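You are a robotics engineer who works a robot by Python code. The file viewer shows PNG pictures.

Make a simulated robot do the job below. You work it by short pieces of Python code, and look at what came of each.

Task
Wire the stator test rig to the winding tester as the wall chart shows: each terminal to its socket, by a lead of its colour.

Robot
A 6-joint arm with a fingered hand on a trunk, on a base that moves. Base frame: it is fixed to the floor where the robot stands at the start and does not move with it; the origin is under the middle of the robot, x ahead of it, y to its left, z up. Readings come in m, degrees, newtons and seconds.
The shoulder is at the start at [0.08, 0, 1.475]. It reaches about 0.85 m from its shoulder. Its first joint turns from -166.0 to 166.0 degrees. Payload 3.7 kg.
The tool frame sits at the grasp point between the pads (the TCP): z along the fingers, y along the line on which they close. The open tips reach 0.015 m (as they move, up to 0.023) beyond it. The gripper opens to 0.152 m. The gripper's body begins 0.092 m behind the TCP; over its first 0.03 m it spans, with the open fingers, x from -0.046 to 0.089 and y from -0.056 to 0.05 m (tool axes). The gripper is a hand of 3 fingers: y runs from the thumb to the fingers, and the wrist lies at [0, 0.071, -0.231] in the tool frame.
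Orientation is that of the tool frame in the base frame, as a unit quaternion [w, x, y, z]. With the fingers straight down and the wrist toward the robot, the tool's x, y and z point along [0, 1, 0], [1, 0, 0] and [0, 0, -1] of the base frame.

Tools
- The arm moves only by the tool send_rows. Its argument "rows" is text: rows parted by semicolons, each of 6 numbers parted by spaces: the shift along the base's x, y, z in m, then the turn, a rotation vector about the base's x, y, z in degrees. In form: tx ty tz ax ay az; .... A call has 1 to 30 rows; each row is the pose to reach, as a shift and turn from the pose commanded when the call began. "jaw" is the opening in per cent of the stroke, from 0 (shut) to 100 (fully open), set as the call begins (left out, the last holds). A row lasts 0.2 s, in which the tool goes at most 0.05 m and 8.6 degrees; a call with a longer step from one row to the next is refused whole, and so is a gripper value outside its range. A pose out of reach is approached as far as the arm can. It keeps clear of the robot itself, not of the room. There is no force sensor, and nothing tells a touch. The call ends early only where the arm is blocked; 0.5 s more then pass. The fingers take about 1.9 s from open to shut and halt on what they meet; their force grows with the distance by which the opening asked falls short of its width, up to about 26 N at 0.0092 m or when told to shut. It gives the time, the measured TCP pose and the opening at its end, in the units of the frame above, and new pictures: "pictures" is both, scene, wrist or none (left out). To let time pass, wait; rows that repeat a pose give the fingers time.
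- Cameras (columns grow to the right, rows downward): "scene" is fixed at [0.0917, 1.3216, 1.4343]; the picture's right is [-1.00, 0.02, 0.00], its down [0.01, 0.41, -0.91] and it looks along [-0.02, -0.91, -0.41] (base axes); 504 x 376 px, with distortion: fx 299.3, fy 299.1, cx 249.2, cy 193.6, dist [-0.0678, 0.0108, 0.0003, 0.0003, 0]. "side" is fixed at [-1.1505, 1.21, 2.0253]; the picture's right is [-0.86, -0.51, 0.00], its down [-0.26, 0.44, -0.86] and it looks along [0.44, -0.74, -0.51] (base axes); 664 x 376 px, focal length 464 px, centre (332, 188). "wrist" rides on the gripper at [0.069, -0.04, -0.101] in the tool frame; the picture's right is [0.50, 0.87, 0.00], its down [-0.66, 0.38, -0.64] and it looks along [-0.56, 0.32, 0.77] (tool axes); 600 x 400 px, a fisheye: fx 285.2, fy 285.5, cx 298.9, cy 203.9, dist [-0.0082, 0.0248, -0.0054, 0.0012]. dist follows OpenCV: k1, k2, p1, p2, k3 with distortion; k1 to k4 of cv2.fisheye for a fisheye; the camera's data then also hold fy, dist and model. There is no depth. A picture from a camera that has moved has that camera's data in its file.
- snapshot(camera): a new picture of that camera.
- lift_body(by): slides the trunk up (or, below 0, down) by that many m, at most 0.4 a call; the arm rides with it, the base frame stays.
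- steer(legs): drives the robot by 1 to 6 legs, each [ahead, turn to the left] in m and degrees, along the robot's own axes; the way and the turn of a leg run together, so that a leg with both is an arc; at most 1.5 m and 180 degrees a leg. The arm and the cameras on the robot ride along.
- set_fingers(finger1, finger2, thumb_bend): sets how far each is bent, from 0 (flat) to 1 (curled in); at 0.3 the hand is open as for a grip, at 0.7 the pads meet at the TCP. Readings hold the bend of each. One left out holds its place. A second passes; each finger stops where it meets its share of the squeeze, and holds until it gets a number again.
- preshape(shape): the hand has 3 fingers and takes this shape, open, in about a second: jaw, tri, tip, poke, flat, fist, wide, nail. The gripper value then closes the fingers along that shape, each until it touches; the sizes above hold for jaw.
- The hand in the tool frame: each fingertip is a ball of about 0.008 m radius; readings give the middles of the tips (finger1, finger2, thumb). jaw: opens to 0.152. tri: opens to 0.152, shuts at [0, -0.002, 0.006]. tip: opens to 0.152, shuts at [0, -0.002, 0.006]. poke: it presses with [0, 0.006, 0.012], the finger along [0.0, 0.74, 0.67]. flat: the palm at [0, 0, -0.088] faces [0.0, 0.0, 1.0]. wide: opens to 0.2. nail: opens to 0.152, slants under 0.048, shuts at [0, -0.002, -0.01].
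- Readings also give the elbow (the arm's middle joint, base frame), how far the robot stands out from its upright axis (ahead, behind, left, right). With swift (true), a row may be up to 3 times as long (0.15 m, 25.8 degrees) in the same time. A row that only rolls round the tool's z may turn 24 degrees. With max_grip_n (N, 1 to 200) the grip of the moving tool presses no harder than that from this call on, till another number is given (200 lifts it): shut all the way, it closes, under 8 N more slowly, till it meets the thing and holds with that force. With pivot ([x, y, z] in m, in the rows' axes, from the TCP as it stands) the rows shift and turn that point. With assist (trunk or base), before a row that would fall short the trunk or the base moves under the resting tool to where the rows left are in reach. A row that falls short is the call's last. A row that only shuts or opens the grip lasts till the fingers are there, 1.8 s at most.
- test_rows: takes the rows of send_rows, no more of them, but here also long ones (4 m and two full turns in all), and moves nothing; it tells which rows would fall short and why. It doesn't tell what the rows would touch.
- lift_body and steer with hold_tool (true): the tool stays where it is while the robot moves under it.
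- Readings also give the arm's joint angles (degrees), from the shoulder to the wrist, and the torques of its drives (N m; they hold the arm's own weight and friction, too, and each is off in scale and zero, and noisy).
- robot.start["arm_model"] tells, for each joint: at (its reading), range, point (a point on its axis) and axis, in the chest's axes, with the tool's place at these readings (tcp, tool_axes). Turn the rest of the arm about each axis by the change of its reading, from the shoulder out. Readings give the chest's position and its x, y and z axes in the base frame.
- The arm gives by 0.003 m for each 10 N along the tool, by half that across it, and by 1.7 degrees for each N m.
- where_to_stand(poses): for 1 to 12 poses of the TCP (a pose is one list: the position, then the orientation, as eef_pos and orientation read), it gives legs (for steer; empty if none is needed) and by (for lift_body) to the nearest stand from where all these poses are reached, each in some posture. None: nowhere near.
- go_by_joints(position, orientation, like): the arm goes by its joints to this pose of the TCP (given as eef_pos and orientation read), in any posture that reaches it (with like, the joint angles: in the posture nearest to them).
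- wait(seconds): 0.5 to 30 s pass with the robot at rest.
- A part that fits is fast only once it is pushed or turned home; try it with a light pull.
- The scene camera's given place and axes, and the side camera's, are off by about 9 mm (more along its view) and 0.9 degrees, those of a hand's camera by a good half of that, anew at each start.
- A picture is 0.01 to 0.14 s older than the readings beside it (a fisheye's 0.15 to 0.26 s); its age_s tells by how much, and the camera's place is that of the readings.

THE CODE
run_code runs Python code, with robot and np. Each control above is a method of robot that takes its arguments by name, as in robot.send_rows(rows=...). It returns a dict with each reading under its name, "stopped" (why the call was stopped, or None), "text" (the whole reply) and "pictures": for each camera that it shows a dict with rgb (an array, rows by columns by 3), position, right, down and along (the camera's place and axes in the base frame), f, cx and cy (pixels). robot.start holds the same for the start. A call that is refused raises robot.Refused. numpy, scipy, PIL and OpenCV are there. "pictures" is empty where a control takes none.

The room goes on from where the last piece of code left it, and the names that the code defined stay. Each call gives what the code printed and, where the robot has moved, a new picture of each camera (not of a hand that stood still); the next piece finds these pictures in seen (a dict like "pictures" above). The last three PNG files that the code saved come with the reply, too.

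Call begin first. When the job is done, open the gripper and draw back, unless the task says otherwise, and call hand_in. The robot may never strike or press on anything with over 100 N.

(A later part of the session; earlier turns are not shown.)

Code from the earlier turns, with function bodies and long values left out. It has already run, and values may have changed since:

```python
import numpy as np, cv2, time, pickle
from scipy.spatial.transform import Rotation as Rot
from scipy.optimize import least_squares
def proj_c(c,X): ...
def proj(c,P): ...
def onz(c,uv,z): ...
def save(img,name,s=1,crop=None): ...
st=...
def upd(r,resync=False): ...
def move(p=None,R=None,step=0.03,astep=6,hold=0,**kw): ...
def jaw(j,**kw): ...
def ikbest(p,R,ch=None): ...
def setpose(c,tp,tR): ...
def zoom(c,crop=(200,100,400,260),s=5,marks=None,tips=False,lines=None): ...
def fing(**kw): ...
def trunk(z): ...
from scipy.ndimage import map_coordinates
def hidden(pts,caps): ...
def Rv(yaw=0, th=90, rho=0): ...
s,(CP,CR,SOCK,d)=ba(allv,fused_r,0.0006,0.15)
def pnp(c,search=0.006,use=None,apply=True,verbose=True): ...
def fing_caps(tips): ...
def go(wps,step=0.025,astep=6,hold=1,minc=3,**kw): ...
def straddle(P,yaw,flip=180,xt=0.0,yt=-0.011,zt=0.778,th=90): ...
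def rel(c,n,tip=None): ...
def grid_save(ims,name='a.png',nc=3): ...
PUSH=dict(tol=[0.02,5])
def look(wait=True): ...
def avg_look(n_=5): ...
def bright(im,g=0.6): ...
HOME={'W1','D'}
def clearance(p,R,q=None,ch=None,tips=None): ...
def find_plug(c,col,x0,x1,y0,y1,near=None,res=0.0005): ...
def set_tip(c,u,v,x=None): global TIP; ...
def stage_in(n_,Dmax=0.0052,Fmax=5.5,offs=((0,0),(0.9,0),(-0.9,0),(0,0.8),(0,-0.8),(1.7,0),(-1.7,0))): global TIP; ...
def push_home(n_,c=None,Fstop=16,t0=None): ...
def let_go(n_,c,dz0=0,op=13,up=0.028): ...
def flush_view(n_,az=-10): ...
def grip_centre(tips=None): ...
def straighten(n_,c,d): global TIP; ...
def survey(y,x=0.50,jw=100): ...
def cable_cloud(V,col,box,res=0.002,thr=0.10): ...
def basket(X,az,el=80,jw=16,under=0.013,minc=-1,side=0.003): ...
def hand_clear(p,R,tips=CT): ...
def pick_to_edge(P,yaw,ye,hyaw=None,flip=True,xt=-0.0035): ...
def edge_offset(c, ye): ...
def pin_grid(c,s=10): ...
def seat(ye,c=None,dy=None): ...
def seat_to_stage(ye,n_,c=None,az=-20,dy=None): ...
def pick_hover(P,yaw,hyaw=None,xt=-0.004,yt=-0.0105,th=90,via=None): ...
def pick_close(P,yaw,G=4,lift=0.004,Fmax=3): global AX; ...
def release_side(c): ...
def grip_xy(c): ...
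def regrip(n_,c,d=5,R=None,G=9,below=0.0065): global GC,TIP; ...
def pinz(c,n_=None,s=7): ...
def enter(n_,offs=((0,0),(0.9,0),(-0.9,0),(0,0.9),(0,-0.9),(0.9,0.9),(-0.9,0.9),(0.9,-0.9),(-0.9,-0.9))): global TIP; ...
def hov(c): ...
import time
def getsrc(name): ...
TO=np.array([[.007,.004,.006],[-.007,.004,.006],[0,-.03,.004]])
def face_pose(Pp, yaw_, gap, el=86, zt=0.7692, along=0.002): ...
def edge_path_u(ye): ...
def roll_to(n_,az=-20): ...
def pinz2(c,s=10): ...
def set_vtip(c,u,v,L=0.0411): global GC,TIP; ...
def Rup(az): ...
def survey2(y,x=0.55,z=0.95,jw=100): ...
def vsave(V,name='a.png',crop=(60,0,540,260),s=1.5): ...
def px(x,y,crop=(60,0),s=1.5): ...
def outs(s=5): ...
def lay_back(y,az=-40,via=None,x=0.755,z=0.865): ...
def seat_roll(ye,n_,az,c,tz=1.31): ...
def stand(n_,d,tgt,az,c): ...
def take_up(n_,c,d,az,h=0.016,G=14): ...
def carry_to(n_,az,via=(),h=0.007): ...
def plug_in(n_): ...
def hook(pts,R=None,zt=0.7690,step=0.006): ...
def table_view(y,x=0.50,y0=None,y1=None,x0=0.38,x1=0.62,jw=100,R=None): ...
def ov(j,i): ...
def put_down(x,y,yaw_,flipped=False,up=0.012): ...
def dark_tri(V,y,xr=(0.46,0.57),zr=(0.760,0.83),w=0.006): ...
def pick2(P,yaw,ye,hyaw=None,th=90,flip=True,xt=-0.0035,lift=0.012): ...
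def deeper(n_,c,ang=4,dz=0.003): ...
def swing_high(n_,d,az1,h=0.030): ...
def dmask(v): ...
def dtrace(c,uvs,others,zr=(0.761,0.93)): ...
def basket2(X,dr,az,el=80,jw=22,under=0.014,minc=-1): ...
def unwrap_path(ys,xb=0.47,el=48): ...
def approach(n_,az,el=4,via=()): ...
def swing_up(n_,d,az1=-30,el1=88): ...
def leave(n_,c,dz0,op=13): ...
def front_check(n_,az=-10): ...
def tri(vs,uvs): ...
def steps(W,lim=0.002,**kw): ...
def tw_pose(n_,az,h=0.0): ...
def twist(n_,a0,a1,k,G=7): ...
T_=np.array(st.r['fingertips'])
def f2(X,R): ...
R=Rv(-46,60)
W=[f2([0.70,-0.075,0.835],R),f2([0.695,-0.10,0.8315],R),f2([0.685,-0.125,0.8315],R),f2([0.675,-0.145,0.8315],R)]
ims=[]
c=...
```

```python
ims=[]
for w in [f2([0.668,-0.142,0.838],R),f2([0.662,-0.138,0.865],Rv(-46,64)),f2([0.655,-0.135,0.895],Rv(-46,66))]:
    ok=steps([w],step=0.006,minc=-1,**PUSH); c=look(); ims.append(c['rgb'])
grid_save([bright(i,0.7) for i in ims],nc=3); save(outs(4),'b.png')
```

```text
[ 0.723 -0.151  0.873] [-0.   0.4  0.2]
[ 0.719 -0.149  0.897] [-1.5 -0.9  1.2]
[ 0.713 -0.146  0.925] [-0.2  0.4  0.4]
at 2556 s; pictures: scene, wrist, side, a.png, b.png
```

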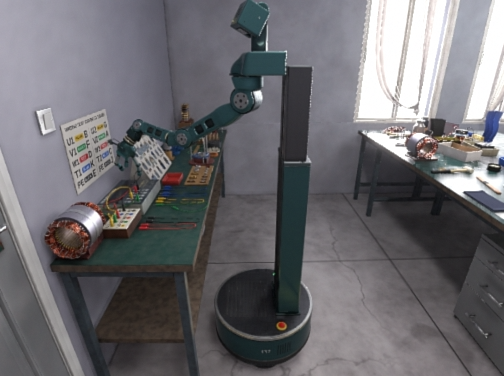

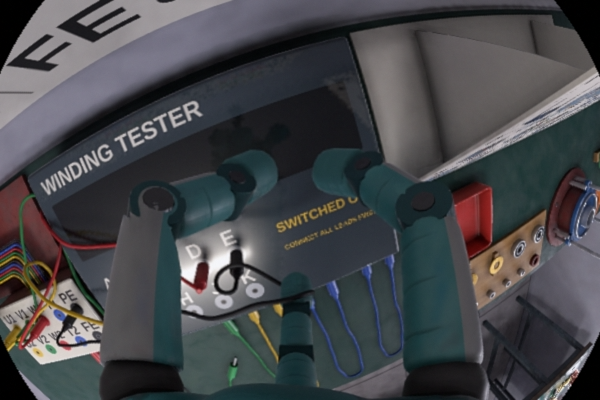

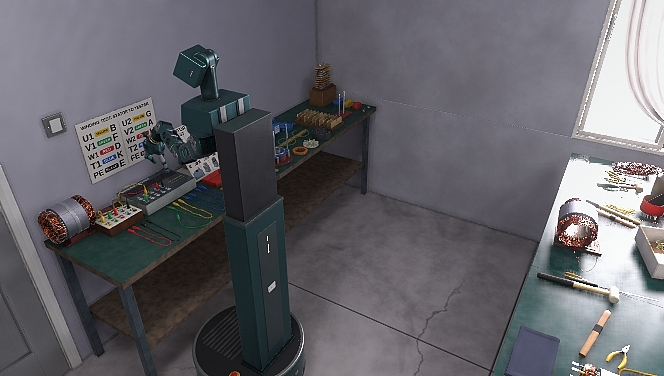

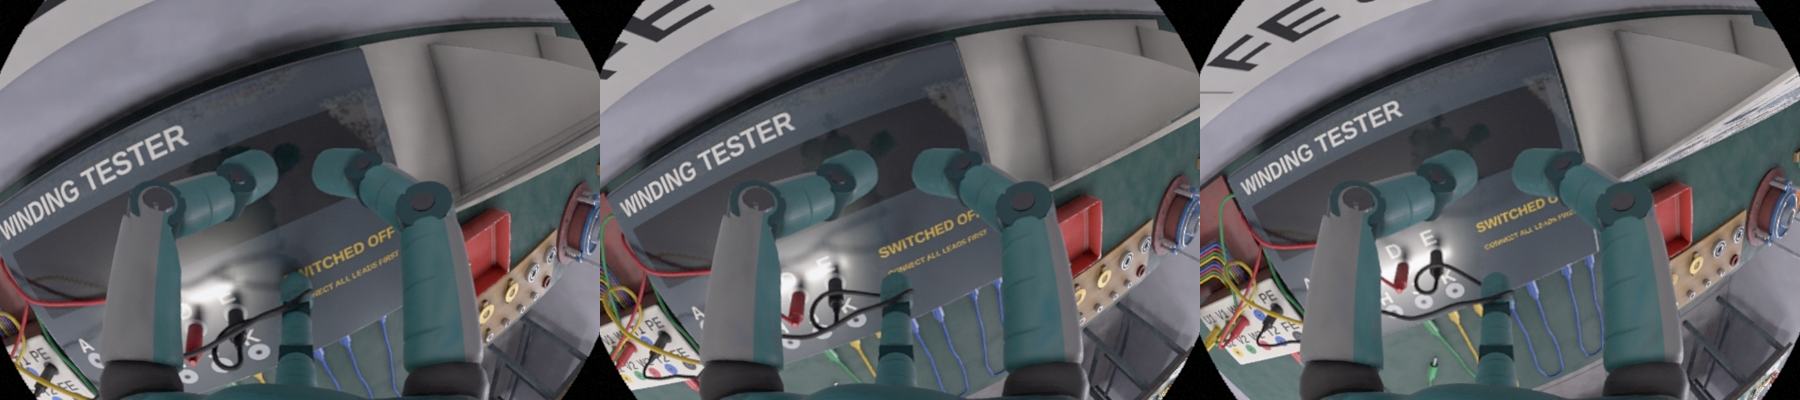

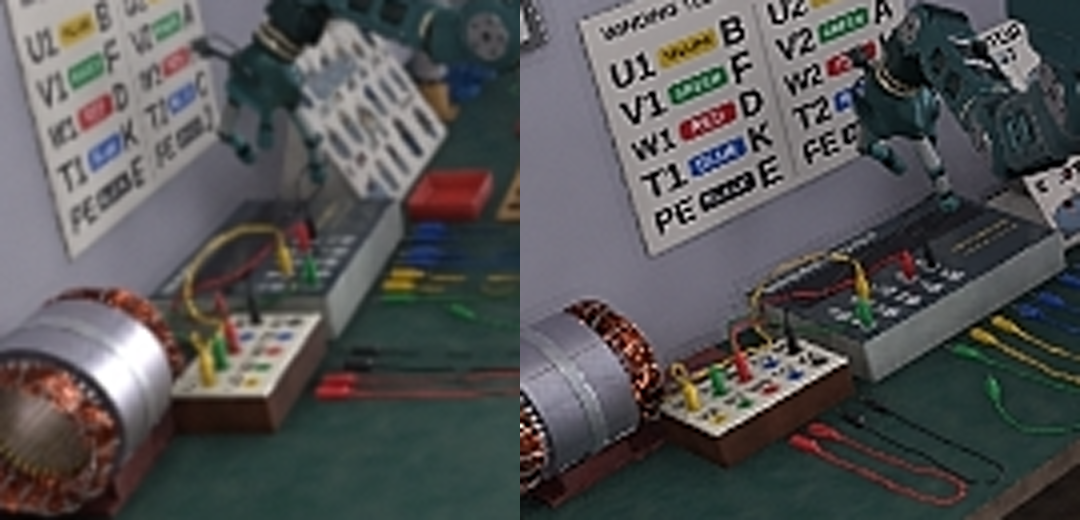

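```python
ims=[]; R=Rv(-46,62)
go([f2([0.68,-0.14,0.875],R),f2([0.685,-0.15,0.836],R)],step=0.008,minc=-1,**PUSH); ims.append(look()['rgb'])
fing(finger2=0.2); T_=np.array(st.r['fingertips']); print(st.p+st.R@T_[1]); ims.append(look()['rgb'])
grid_save([bright(i,0.7) for i in ims],nc=2); save(outs(4),'b.png')
```

```text
Traceback (most recent call last):
  File "code316", line 2, in <module>
    go([f2([0.68,-0.14,0.875],R),f2([0.685,-0.15,0.836],R)],step=0.008,minc=-1,**PUSH); ims.append(look()['rgb'])
    ~~^^^^^^^^^^^^^^^^^^^^^^^^^^^^^^^^^^^^^^^^^^^^^^^^^^^^^^^^^^^^^^^^^^^^^^^^^^^^^^^^
RuntimeError: path margin -99 jump 7
at 2556 s; pictures: none, as the robot has not moved
```

```python
ims=[]; R=Rv(-48,59)
go([f2([0.675,-0.14,0.875],R),f2([0.68,-0.148,0.837],R)],step=0.008,minc=-1,**PUSH); ims.append(look()['rgb'])
go([f2([0.688,-0.125,0.837],R),f2([0.695,-0.105,0.837],R)],step=0.008,minc=-1,**PUSH); ims.append(look()['rgb'])
grid_save([bright(i,0.7) for i in ims],nc=2); save(outs(4),'b.png')
```

```text
at 2561 s; pictures: scene, wrist, side, a.png, b.png
```

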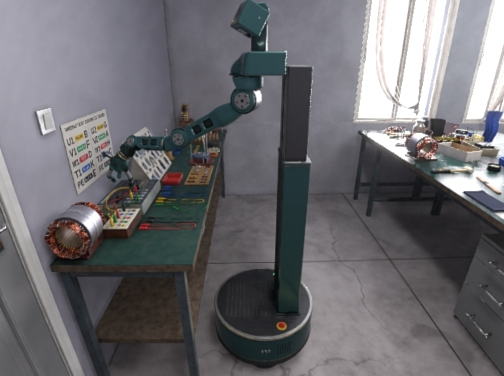

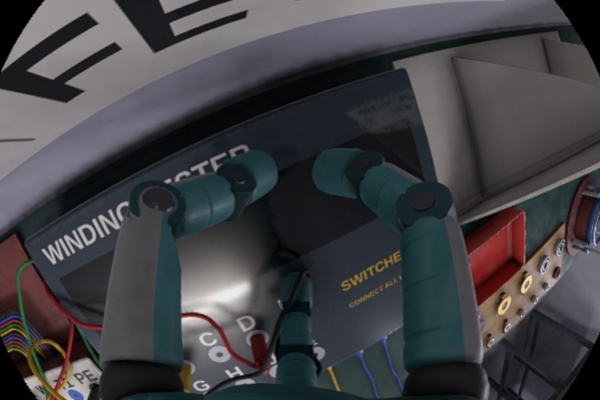

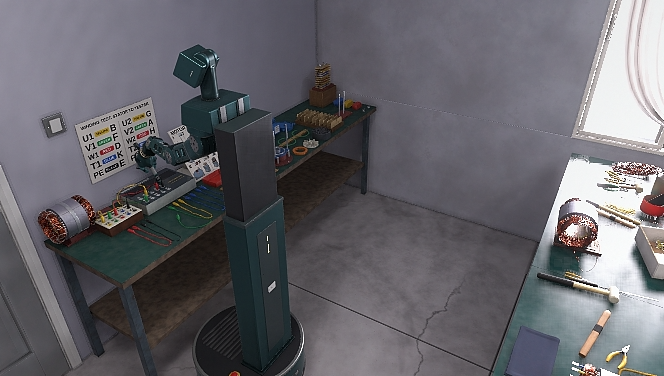

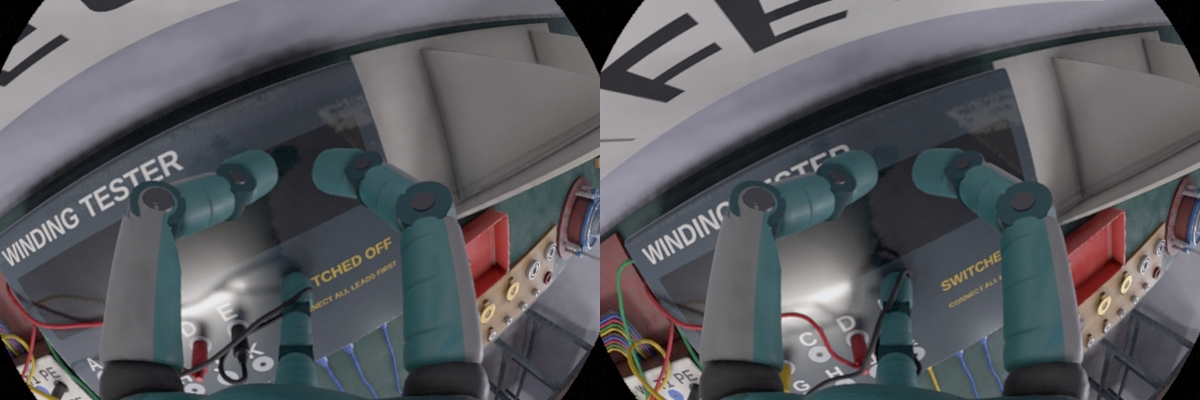

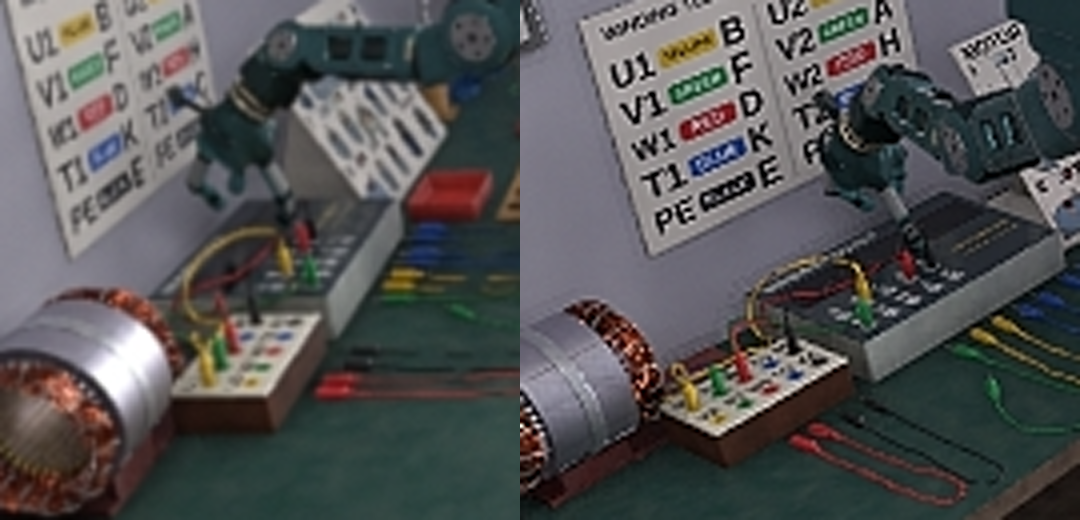

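```python
go([f2([0.70,-0.112,0.842],R)],step=0.008,minc=-1,**PUSH); fing(finger2=0.17); print(st.p+st.R@np.array(st.r['fingertips'][1])); ims=[look()['rgb']]
move(st.p+[-0.003,0,0.05],step=0.02); ims.append(look()['rgb'])
move(st.p+[-0.03,0,0.05],step=0.02); ims.append(look()['rgb'])
grid_save([bright(i,0.7) for i in ims],nc=3); save(outs(4),'b.png')
```

```text
[ 0.6763 -0.1036  0.8351]
at 2567 s; pictures: scene, wrist, side, a.png, b.png
```

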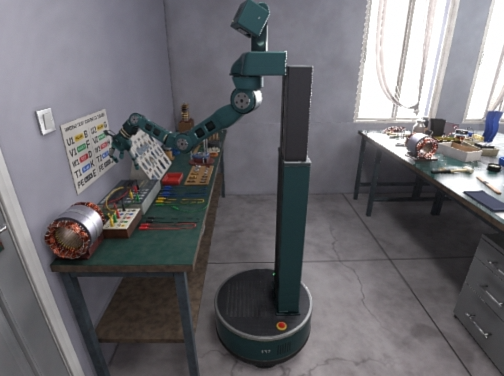

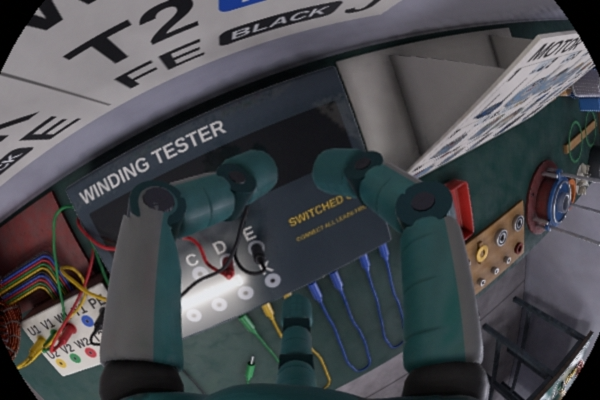

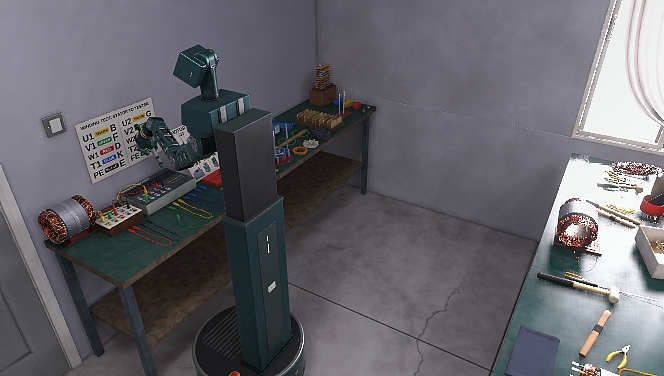

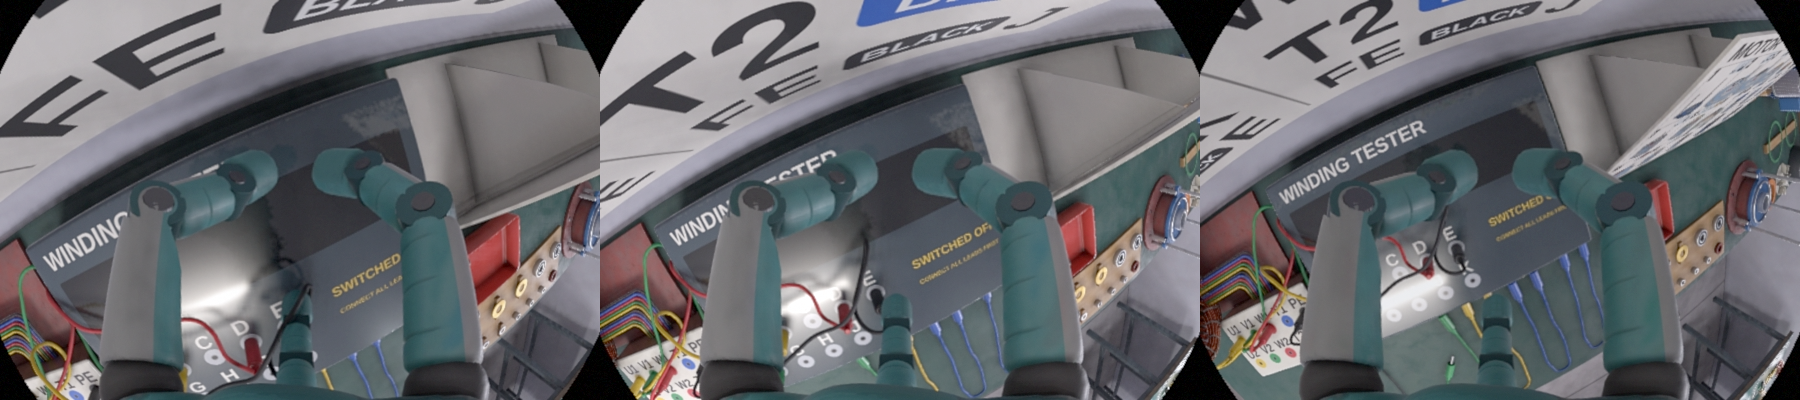

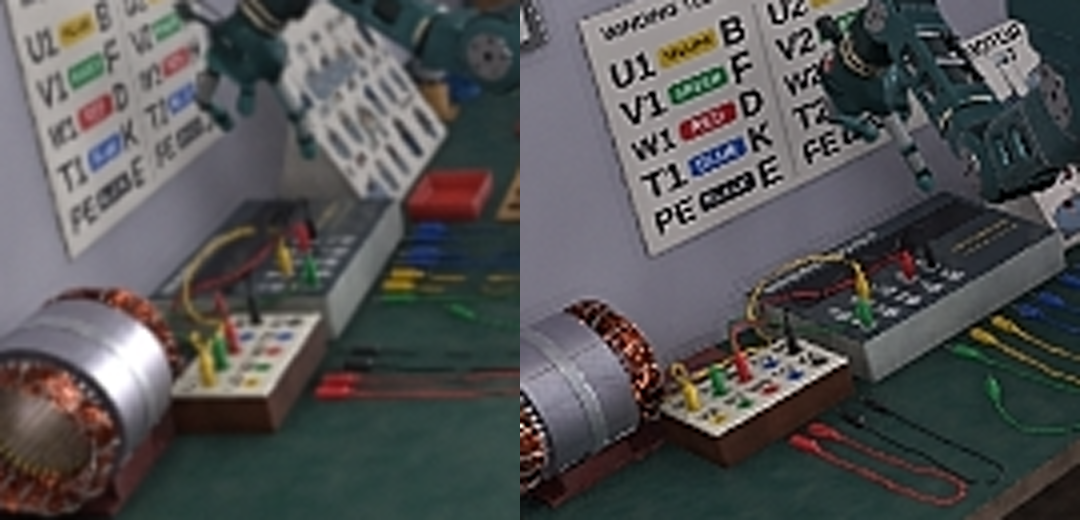

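```python
jaw(100); go([([0.64,-0.05,1.0],Rv(-30,55))],step=0.03); trunk(1.31); V=[]
for p,R in (([0.57,0.03,0.96],Rv(-15,50)),([0.53,-0.04,0.92],Rv(-10,28)),([0.60,0.03,0.96],Rv(-32,68))):
    go([(p,R)],step=0.03,astep=8); v=avg_look(2); pnp(v); V.append(v)
vsave([dict(rgb=bright(v['rgb'],0.7)) for v in V],'b.png',crop=(120,0,520,280),s=1.7)
c=table_view(0.0,x=0.47,x0=0.30,x1=0.60)
```

```text
pnp n=8 med 0.03 px max 0.1; true-cmd [-0.6  0.7  1.5] [-0.02  0.48 -0.32]
pnp n=10 med 0.04 px max 0.1; true-cmd [-0.6  1.   2.1] [ 0.03  0.17 -0.13]
pnp n=8 med 0.06 px max 0.3; true-cmd [0.4 1.3 1.7] [-0.07  0.17 -0.21]
pnp n=4 med 0.03 px max 0.1; true-cmd [0.9 1.3 1.2] [ 0.17  0.2  -0.04]
at 2579 s; pictures: scene, wrist, side, b.png, a.png
```

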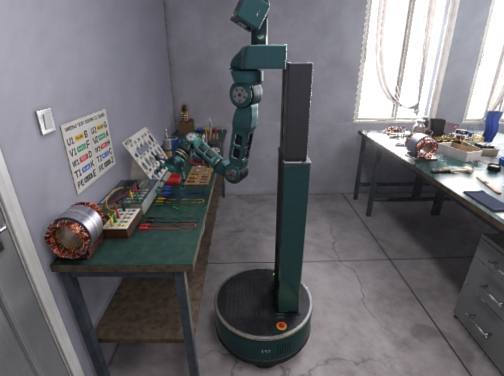

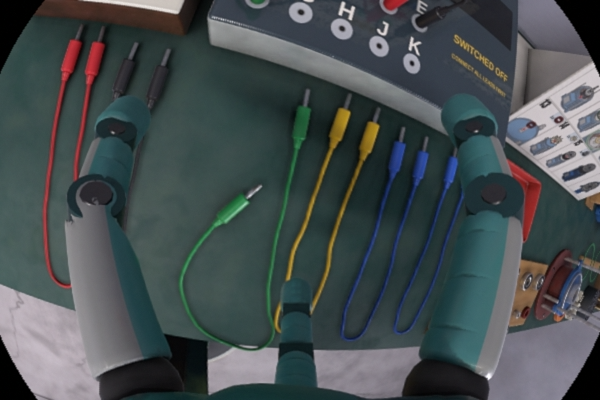

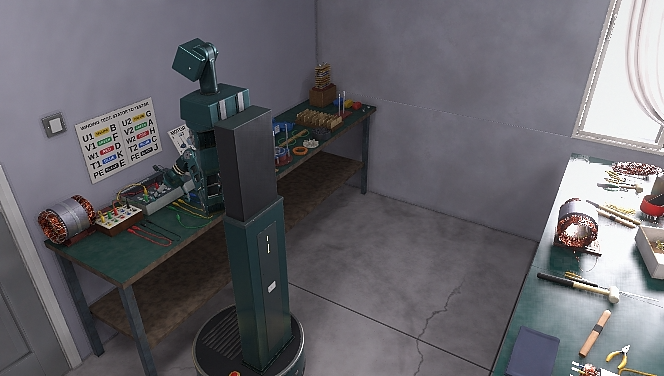

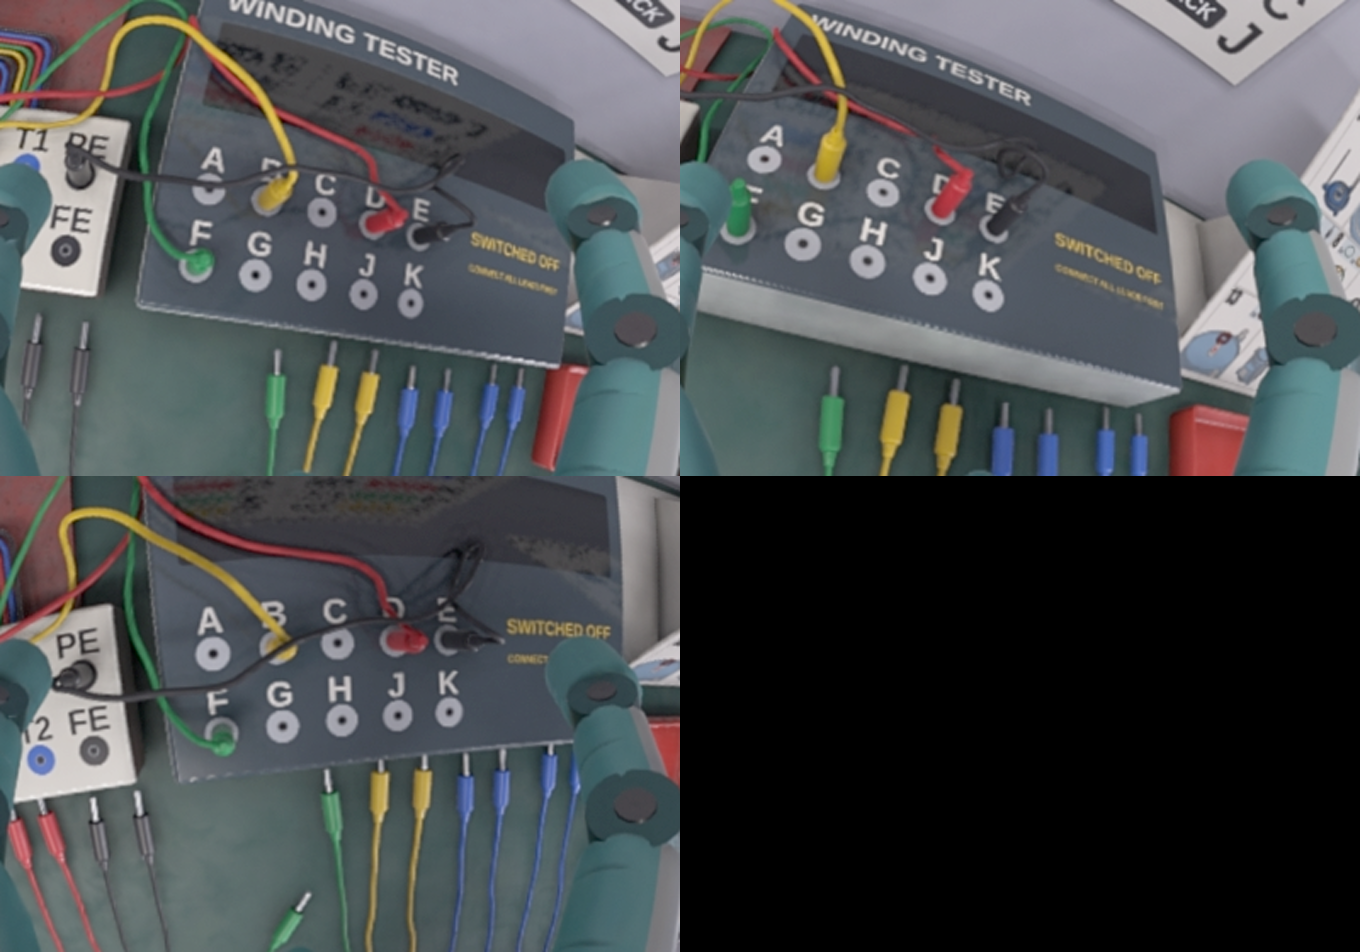

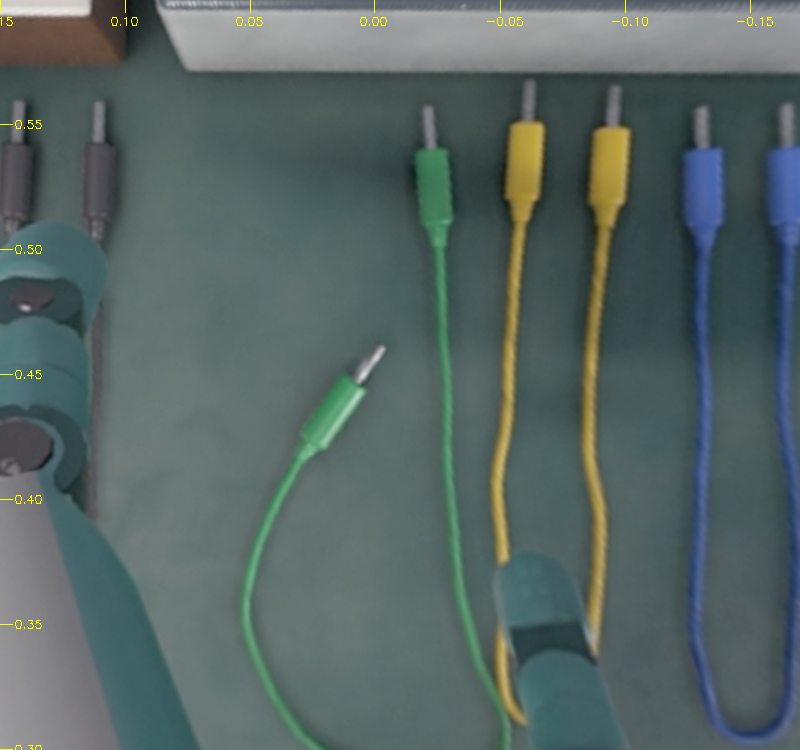

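```python
P,yaw=find_plug(c,'green',0.48,0.57,-0.05,0.01,near=(0.525,-0.023,0.012))
for hy,th in ((yaw,90),(yaw+4,89)): print(hand_clear(*straddle(P,hy,xt=-0.005,yt=-0.0105,zt=0.770,th=th),TO))
ye=-0.04; c,held=pick2(P,yaw,ye,xt=-0.005)
```

```text
found [ 0.5246 -0.0235  0.7662] yaw 4.6 scores 0.24 3.25
(5.8, 'kn1', 'tester')
(9.1, 'kn1', 'tester')
trunk 1.35 margin 26 (now 1.31: 19)
plug [ 0.5249 -0.0235  0.7662] yaw 4.4 score 3.32
clearance at surface (4.9, 'kn1', 'tester')
down at 0.768 [0.7692 0.7687 0.7686] [0.4 1.2 4.2]
plug [ 0.5233 -0.0242  0.7662] yaw 4.8 score 3.44 tool [ -3.3 -11.8   8.5]
[[6.7, 3.6, 7.3], [-6.1, 3.6, 7.5], [-0.6, -20.2, 5.8]]
[[6.7, 3.6, 7.3], [-6.0, 3.9, 7.5], [-0.6, -20.2, 5.8]]
HELD
[[6.7, 3.6, 7.3], [-6.9, 3.5, 6.8], [-0.6, -20.2, 5.8]]
gap 23.8
[[6.7, 3.6, 7.3], [-6.9, 3.5, 6.8], [-0.6, -20.2, 5.8]] [-8.6 25.3]
at 2616 s; pictures: scene, wrist, side, a.png
```

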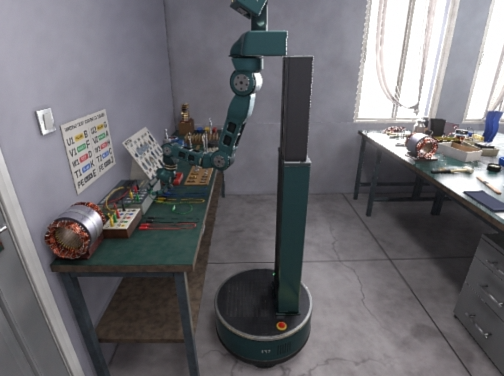

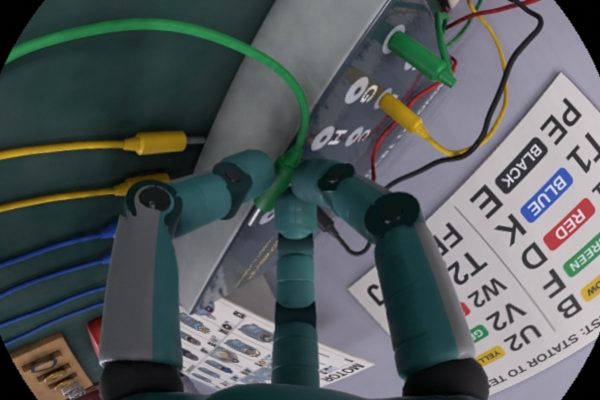

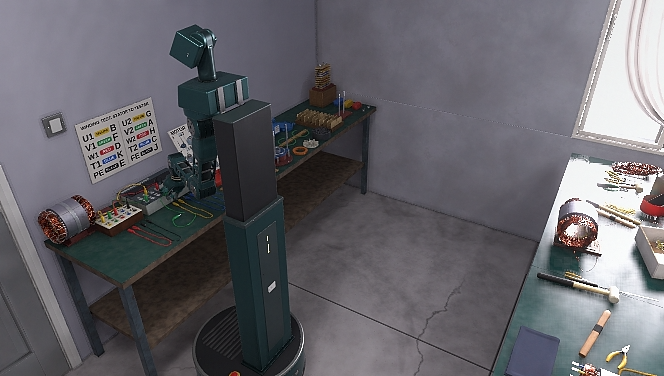

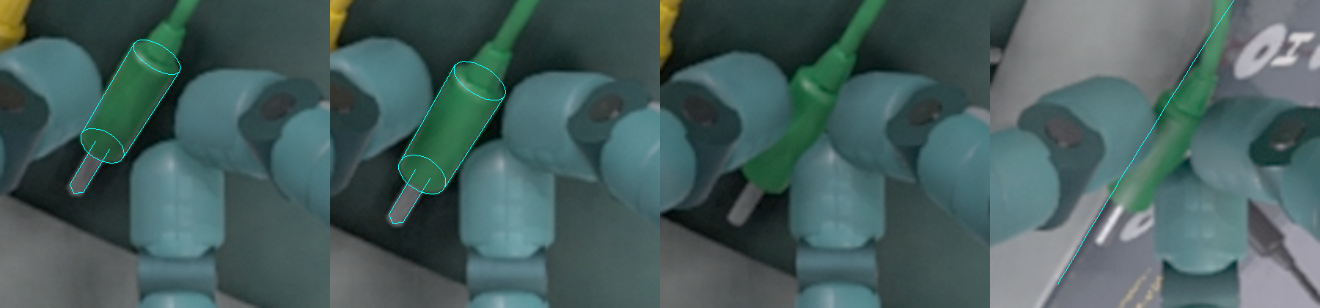

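```python
n='H'; c,ok=seat_roll(ye,n,-24,c,tz=1.30)
```

```text
edge offset -0.6 rel -0.3
contact at 11.9 Ft [ 0.   0.4 -4.7] [[6.7, 3.6, 7.3], [-6.9, 3.5, 6.8], [-0.6, -20.2, 5.8]]
[[4.8, 3.0, 7.1], [-6.9, 3.5, 6.8], [-0.2, -19.7, 4.8]]
SEATED
pnp: too few ['K']
[[4.8, 3.0, 7.1], [-6.9, 3.5, 6.8], [-0.2, -19.7, 4.8]]
VH [ -3.4  -7.8   6.3 -87.6   1.3] score 2.62 TIP [-36.5  -7.1   7.7] px [250.4 230.2]
[-9.8  2.2  7. ]
grid origin 234 208 scale 10
at 2631 s; pictures: scene, wrist, side, a.png, b.png
```

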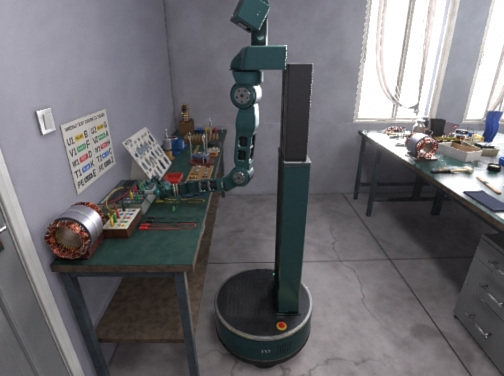

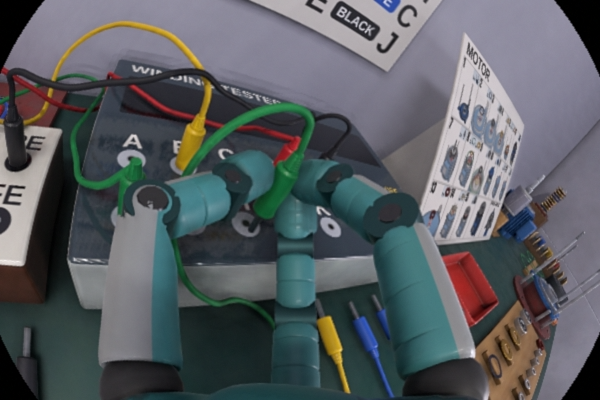

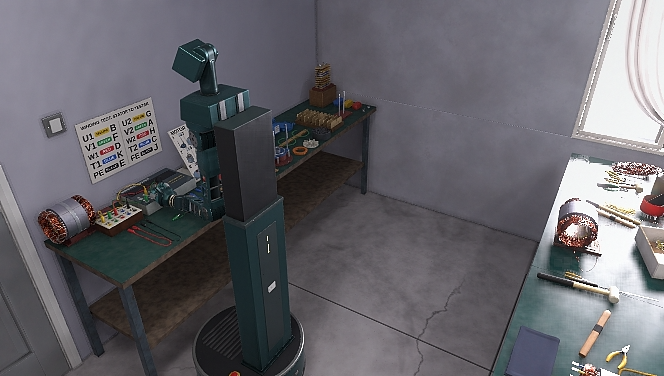

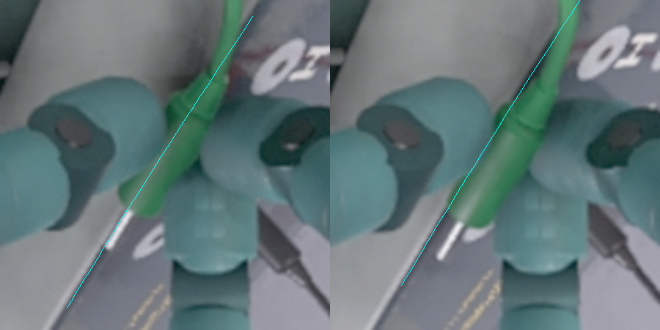

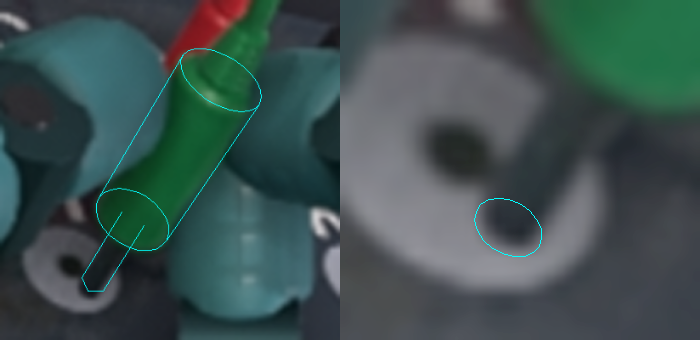

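```python
print(getsrc('hidden'),getsrc('fing_caps'),getsrc('setpose'))
RR={'box':0.0089,'tes':0.0095}
def segdist(A,B,C,D):
    # distances between segments A-B[i] and C-D
    u=B-A; v=D-C; w=A-C; a=(u*u).sum(1); b=u@v; cc=v@v; d=u@w; e=v@w; den=np.maximum(a*cc-b*b,1e-14)
    s=np.clip((b*e-cc*d)/den,0,1); t=np.clip((b*s+e)/cc,0,1); s=np.clip((b*t-d)/a,0,1)
    return np.linalg.norm(A+s[:,None]*u-C-t[:,None]*v,axis=1)
def ring_obs(c,search,home=None,NA=48):
    home=HOME if home is None else home
    if 'mn' not in c: c['mn']=cv2.GaussianBlur(c['rgb'].astype(np.float32).min(2),(0,0),0.7)
    g=c['mn']; th=np.arange(NA)*2*np.pi/NA; U=np.c_[np.cos(th),np.sin(th),0*th]; caps=fing_caps(c['tips']); out=[]; cam=c['position']
    for k,S in SOCK.items():
        box=S[1]>0.09; r=RR['box' if box else 'tes']; X=S+r*U; uv=proj(c,X)
        if np.linalg.norm(S-cam)>0.26: continue
        ok=(uv[:,0]>30)&(uv[:,0]<570)&(uv[:,1]>6)&(uv[:,1]<385)&(np.hypot(uv[:,0]-299,uv[:,1]-204)<300)
        if ok.sum()<6: continue
        Xt=(X-c['fp'])@c['fR']; ok&=~hidden(Xt,caps); ok&=~hidden((S+(r+0.002)*U-c['fp'])@c['fR'],caps)
        for h in home: ok&=segdist(cam,X,SOCK[h],SOCK[h]+[0,0,0.034])>0.0078
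        if ok.sum()<6: continue
        tg=proj(c,S+r*np.c_[np.cos(th+0.02),np.sin(th+0.02),0*th])-uv; nn=np.c_[tg[:,1],-tg[:,0]]; nn/=np.linalg.norm(nn,axis=1)[:,None]
        nn*=np.sign(((uv-proj(c,S))*nn).sum(1))[:,None]
        w=max(1.5,search*285/np.linalg.norm(S-cam)); ts=np.arange(-w,w+0.01,0.25)
        Q=uv[:,None]+ts[None,:,None]*nn[:,None]; sm=lambda Z:map_coordinates(g,[Z[...,1],Z[...,0]],order=1)
        A,B=sm(Q+nn[:,None]*1.0),sm(Q-nn[:,None]*1.0); G=(A-B)*(1 if box else -1)/(A+B+20)
        i=G.argmax(1); gm=G.max(1); ok&=(i>0)&(i<len(ts)-1)&(gm>0.07)
        if ok.sum()<6: continue
        for j in np.where(ok)[0]:
            D=np.clip((A[j]-B[j])*(1 if box else -1),0,None); m=np.abs(ts-ts[i[j]])<=1.3; ww=np.clip(D[m]-0.5*D[m].max(),0,None)
            out.append((X[j],uv[j]+nn[j]*(ww@ts[m]/ww.sum()),nn[j],k))
    return out
def ringfit(c,p0=None,R0_=None,searches=(0.0025,0.0012,0.0008),home=None):
    p0=c['fp'].copy() if p0 is None else p0; R0_=c['fR'].copy() if R0_ is None else R0_; pa,Ra=c['fp'].copy(),c['fR'].copy()
    d=np.r_[pa-p0,Rot.from_matrix(Ra@R0_.T).as_rotvec()]
    for srch in searches:
        O=ring_obs(c,srch,home)
        if len(O)<20: setpose(c,pa,Ra); return None
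        X,Uv,N=[np.array([o[i] for o in O]) for i in range(3)]
        def f(d):
            tp=p0+d[:3]; tR=Rot.from_rotvec(d[3:]).as_matrix()@R0_
            return np.r_[((proj_c(c,(X-(tp+tR@CP))@(tR@CR))-Uv)*N).sum(1)/0.5,d[:3]/0.0015,d[3:]/np.radians(0.2)]
        s=least_squares(f,d,loss='cauchy',x_scale=0.001); d=s.x; setpose(c,p0+d[:3],Rot.from_rotvec(d[3:]).as_matrix()@R0_)
    e=s.fun[:-6]*0.5; c['ring']=(O,e); return d,int((np.abs(e)<0.5).sum()),len(e),np.median(e)
import copy
for v in V+[c]:
    O=ring_obs(v,0.002); 
    for lab,sel in (('box',lambda o:o[0][1]>0.09),('tes',lambda o:o[0][1]<0.09)):
        q=[np.linalg.norm(onz(v,[o[1]],o[0][2])[0][:2]-SOCK[o[3]][:2]) for o in O if sel(o)]
        if q: print(lab,len(q),np.round(np.percentile(q,[25,50,75])*1000,2),end='; ')
    print()
```

```text
('h12.py', 'def hidden(pts,caps):\n    out=np.zeros(len(pts),bool); d=pts-CP; L=np.linalg.norm(d,axis=1); d=d/L[:,None]\n    for A_,B_,r in caps:\n        for s in np.linspace(0,1,6):\n            C=A_+(B_-A_)*s-CP; t=d@C; dist=np.linalg.norm(C-d*t[:,None],axis=1)\n            out|=(dist<r)&(t<L+0.002)\n    return out\n') ('h21.py', 'def fing_caps(tips):\n    caps=[]\n    for t in tips:\n        rad=nrm([t[0],t[1],0])\n        if t[2]<-0.004: j=t+rad*0.023+[0,0,-0.004]; k=j+rad*0.025+[0,0,-0.025]\n        else: j=t+rad*0.011+[0,0,-0.022]; k=j+rad*0.022+[0,0,-0.027]\n        caps+= [(t,j,0.0098),(j,k,0.0115)]\n    return caps\n\n') None

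tes 170 [9.08 9.13 9.19]; 

box 8 [8.13 8.16 8.32]; tes 74 [8.93 9.22 9.46];
at 2631 s; pictures: none, as the robot has not moved
```

```python
RR={'box':0.0091,'tes':0.0091}
src_=ring_obs.__code__
ring_obs.__code__=src_.replace(co_consts=tuple(0.34 if x==0.26 else x for x in src_.co_consts))
for v in V:
    O=ring_obs(v,0.002)
    for lab,sel in (('box',lambda o:o[0][1]>0.09),('tes',lambda o:o[0][1]<0.09)):
        q=[np.linalg.norm(onz(v,[o[1]],o[0][2])[0][:2]-SOCK[o[3]][:2]) for o in O if sel(o)]
        if q: print(lab,len(q),np.round(np.percentile(q,[25,50,75])*1000,2),end='; ')
    w=dict(v); p_=w['fp'].copy(); setpose(w,p_+[0.001,-0.001,0.001],w['fR']); r=ringfit(w); print(r and r[1:],((w['fp']-p_)*1000).round(2))
t_=time.time(); w=dict(c); r=ringfit(w); print(r,time.time()-t_,rel(w,n))
im=c['rgb'].copy(); O,e=w['ring']; save(zoom(w,(0,120,360,260),4,marks=[o[1] for o,x in zip(O,e) if abs(x)<0.5]),'a.png')
```

```text
box 152 [8.68 8.82 8.91]; tes 404 [9.06 9.15 9.26]; (535, 557, np.float64(0.01371641770073444)) [-0.17  0.24 -0.05]
box 121 [8.55 8.64 8.72]; tes 407 [9.08 9.16 9.23]; (501, 529, np.float64(-0.014621053990897534)) [0.06 0.29 0.41]
box 123 [8.73 8.78 8.84]; tes 402 [9.07 9.15 9.23]; (504, 521, np.float64(0.0055925828604521145)) [ 0.41  0.03 -0.  ]
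(array([ 0.0005, -0.0001, -0.001 , -0.0009,  0.0001, -0.0031]), 75, 77, np.float64(-0.0026140230374355373)) 0.07306265830993652 [-9.2  2.1  6. ]
at 2631 s; pictures: a.png
```

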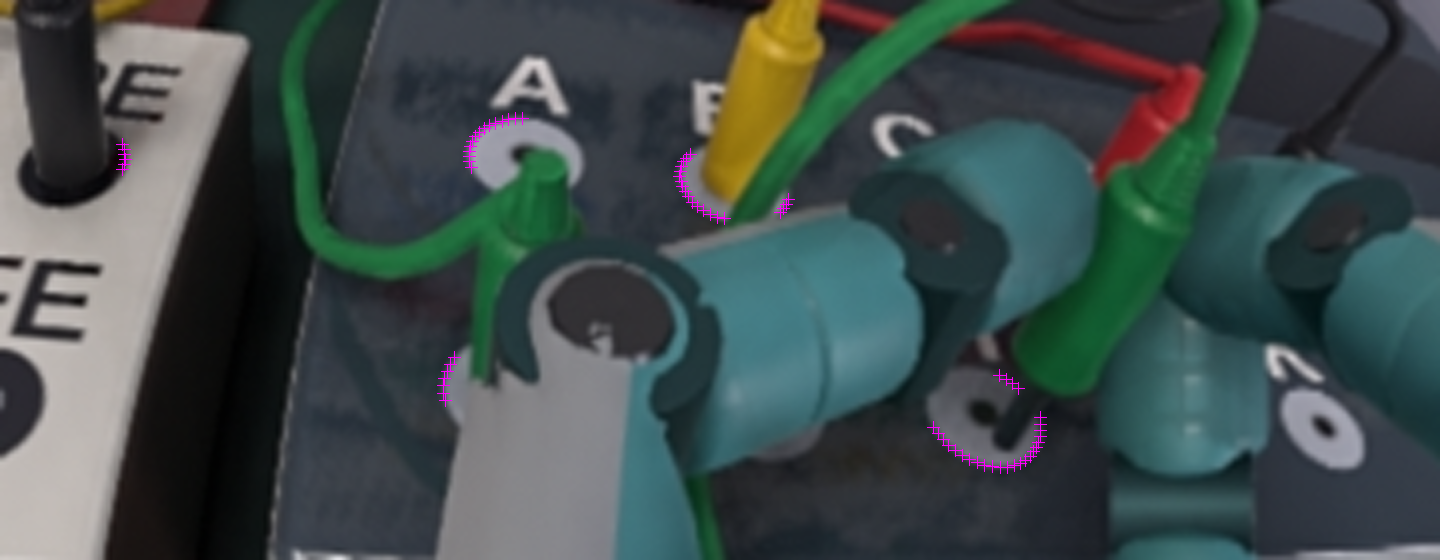

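```python
RR={'box':0.00878,'tes':0.00915}
pnp_old=pnp
def pnp(c,search=0.006,use=None,apply=True,verbose=True):
    p0,R0_=c['fp'].copy(),c['fR'].copy()
    d=pnp_old(c,search,verbose=False); nh=len(c.get('obs',[])) if d is not None else 0
    if d is not None and np.linalg.norm(d[:3])>0.004 and nh<4: setpose(c,p0,R0_); d=None
    r=ringfit(c,p0,R0_,searches=(0.0012,0.0008) if nh>=4 else (0.0025,0.0012,0.0008))
    if r is not None:
        d=r[0]; c['obs']={**c.get('obs',{}),**{o[3]:None for o in c['ring'][0]}}
    if verbose: print('pnp holes',nh,'ring',r and r[1:3],'true-cmd',((c['fp']-c['cp'])*1000).round(1),np.degrees(Rot.from_matrix(c['fR']@c['cR'].T).as_rotvec()).round(2))
    return d
set_tip(c,250.8,229.5,AX-0.0327)
c,ims,d=stage_in(n,Dmax=0.0068); ims.append(cv2.resize(zoom(c,(215,140,335,260),3),ims[0].shape[1::-1])); grid_save([bright(i,0.7) for i in ims],nc=4)
```

```text
TIP [-36.   -7.    7.9]
servo 4 [-0.3  0.2  1.5]
dn [ 0.1 -0.  -0.5] dev [ 0.8 -0.1 -1. ] F [ 0.1 -0.3 -0.2] 
dn [ 0.1 -0.1 -1.4] dev [ 0.8 -0.2 -0. ] F [-0.4 -0.2  0.8] 
dn [ 0.1 -0.2 -3.7] dev [ 0.8 -0.3 -0.5] F [-0.5 -0.  -0.6] 
dn [ 0.2 -0.3 -4.9] dev [ 0.9 -0.4  0.1] F [ 0.3 -0.5  2. ] 
dn [ 0.2 -0.2 -5.2] dev [ 0.9 -0.2  1.5] F [-3.1 -1.3  4.9] 
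dn [ 0.2 -0.3 -5.6] dev [ 0.7 -0.3  3. ] F [-1.5 -1.1  7.8] 
STAGED (0, 0) depth 5.6 [[6.4, 3.1, 6.4], [-4.4, 2.4, 7.3], [-0.2, -19.7, 4.8]]
at 2644 s; pictures: scene, wrist, side, a.png
```

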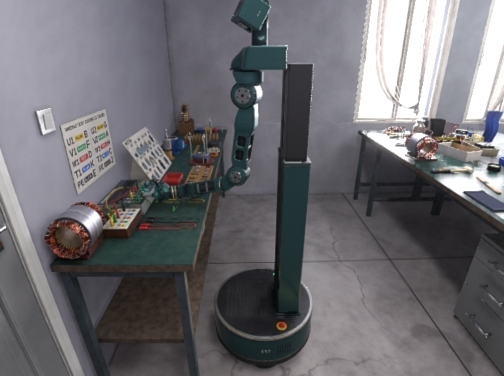

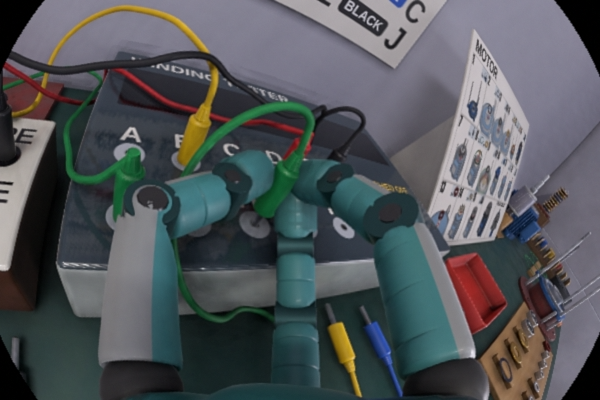

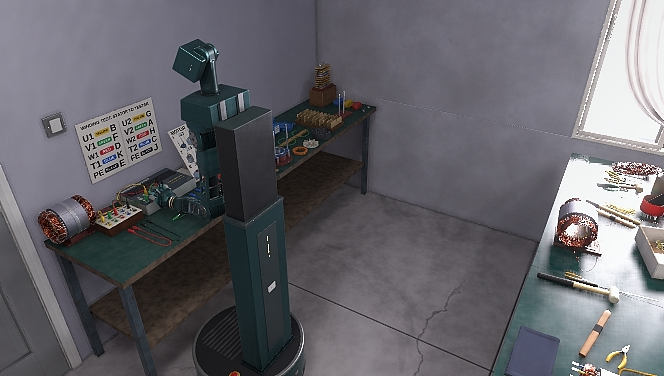

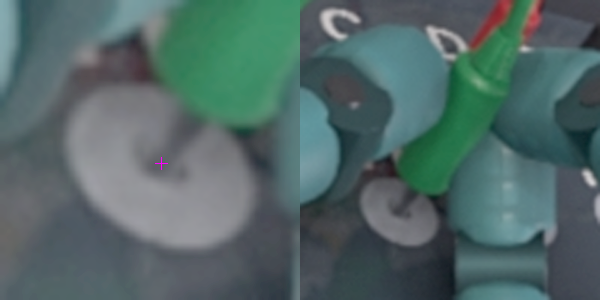

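```python
c,u=stand(n,d,'A',-28,c)
if abs(u[1])<9 and abs(u[2])<9: c=take_up(n,c,float(np.clip(u[0]-0.5,5,9.5)),-28,h=0.014)
```

```text
trunk 1.32 margin 19 (now 1.30: 17)
standing [6.3 1.  3.9] score 2.53
pnp holes 0 ring (374, 391) true-cmd [ 0.8 -0.1 -0.5] [ 0.18  0.12 -0.28]
grip off [ 1.1 -0.7] r 12.0 [[11.7, 6.7, 7.5], [-9.7, 5.1, 7.3], [0.4, -11.4, 7.6]]
grip off [ 0.2 -0.7] r 12.0 [[11.7, 6.7, 7.5], [-9.7, 5.1, 7.3], [0.4, -11.4, 7.6]]
TIP [ 0.7  0.  47.5] lean 1.2 [[10.7, 7.0, 6.5], [-8.9, 5.1, 6.4], [-0.1, -10.7, 6.8]]
lift [ 0.3  0.3 -0. ] dev [ 1.6 -0.1 -0.4] F [-0.4 -0.5  0.3] 
lift [-0.5  0.7  8. ] dev [ 0.8  0.3 -0.4] F [-0.3  0.1 -0.4] 
pnp holes 3 ring (527, 545) true-cmd [ 0.9  0.2 -0.3] [ 0.02  0.02 -0.25]
[[11.0, 7.1, 7.5], [-8.2, 4.8, 5.5], [-0.1, -10.7, 6.8]]
origin 277 136 scale 10 pred [295.  148.1]
at 2669 s; pictures: scene, wrist, side, a.png, b.png
```

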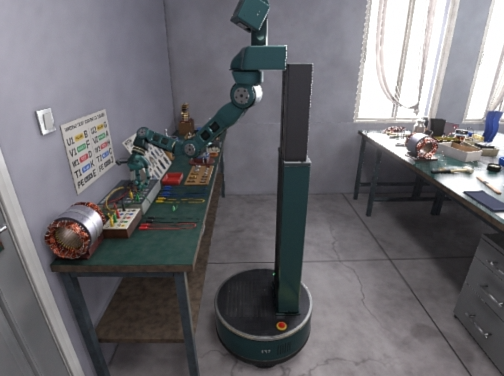

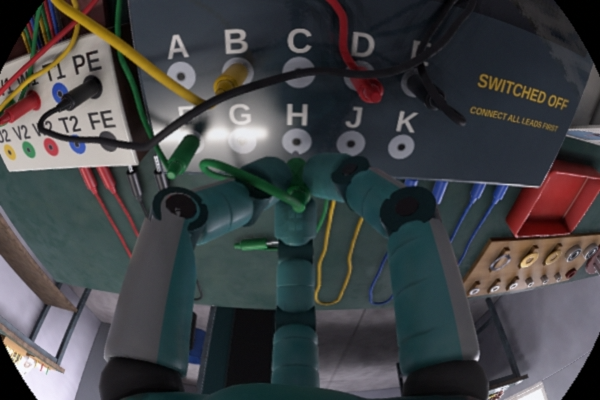

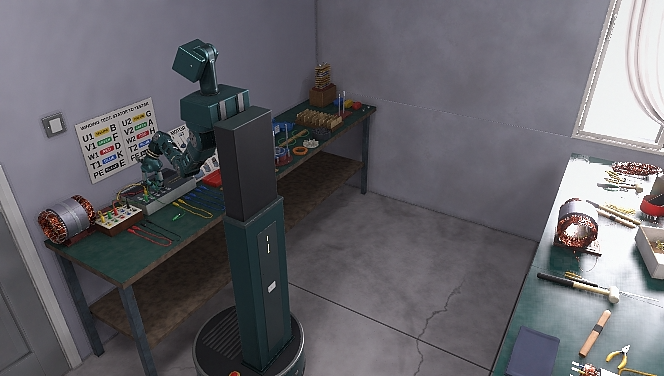

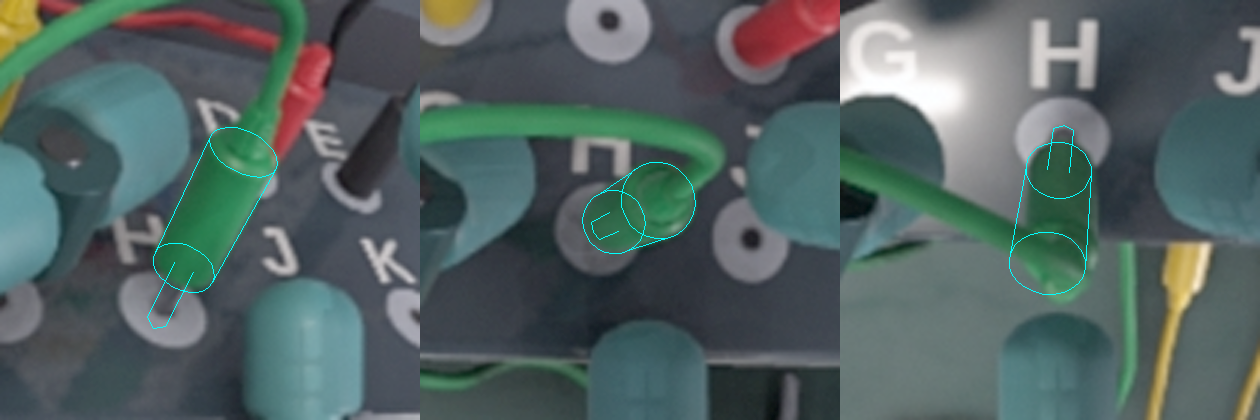

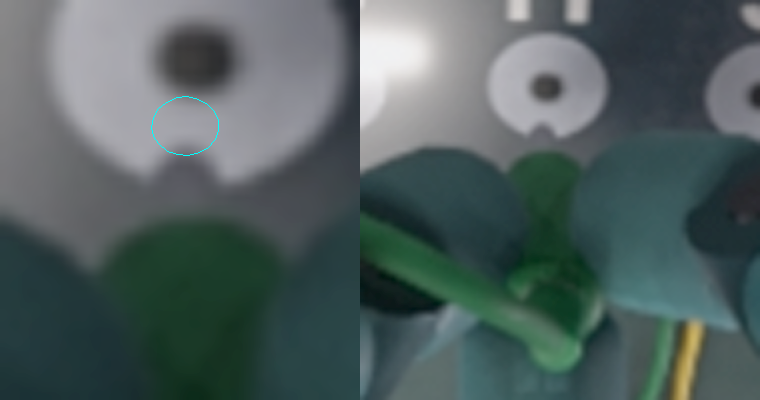

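```python
set_vtip(c,295.0,152.3,0.0407)
n='A'; c=carry_to(n,-28,via=[(0.603,0.005,0.84),(0.622,0.032,0.84)],h=0.009); save(bright(zoom(c,(170,70,430,270),3),0.7),'a.png')
```

```text
TIP [-1.6  1.3 47.1] tilt 5.4
margins [18, 22, 28] jump 5 (18.6, 'dist0', 'plug')
pnp holes 6 ring (492, 510) true-cmd [ 0.3  0.5 -0.3] [ 0.02  0.19 -0.19]
[0.2 0.5 8.7] [[11.0, 7.1, 7.5], [-8.2, 4.8, 5.5], [-0.1, -10.7, 6.8]]
origin 277 140 scale 10 pred [295.  152.3]
at 2672 s; pictures: scene, wrist, side, b.png, a.png
```

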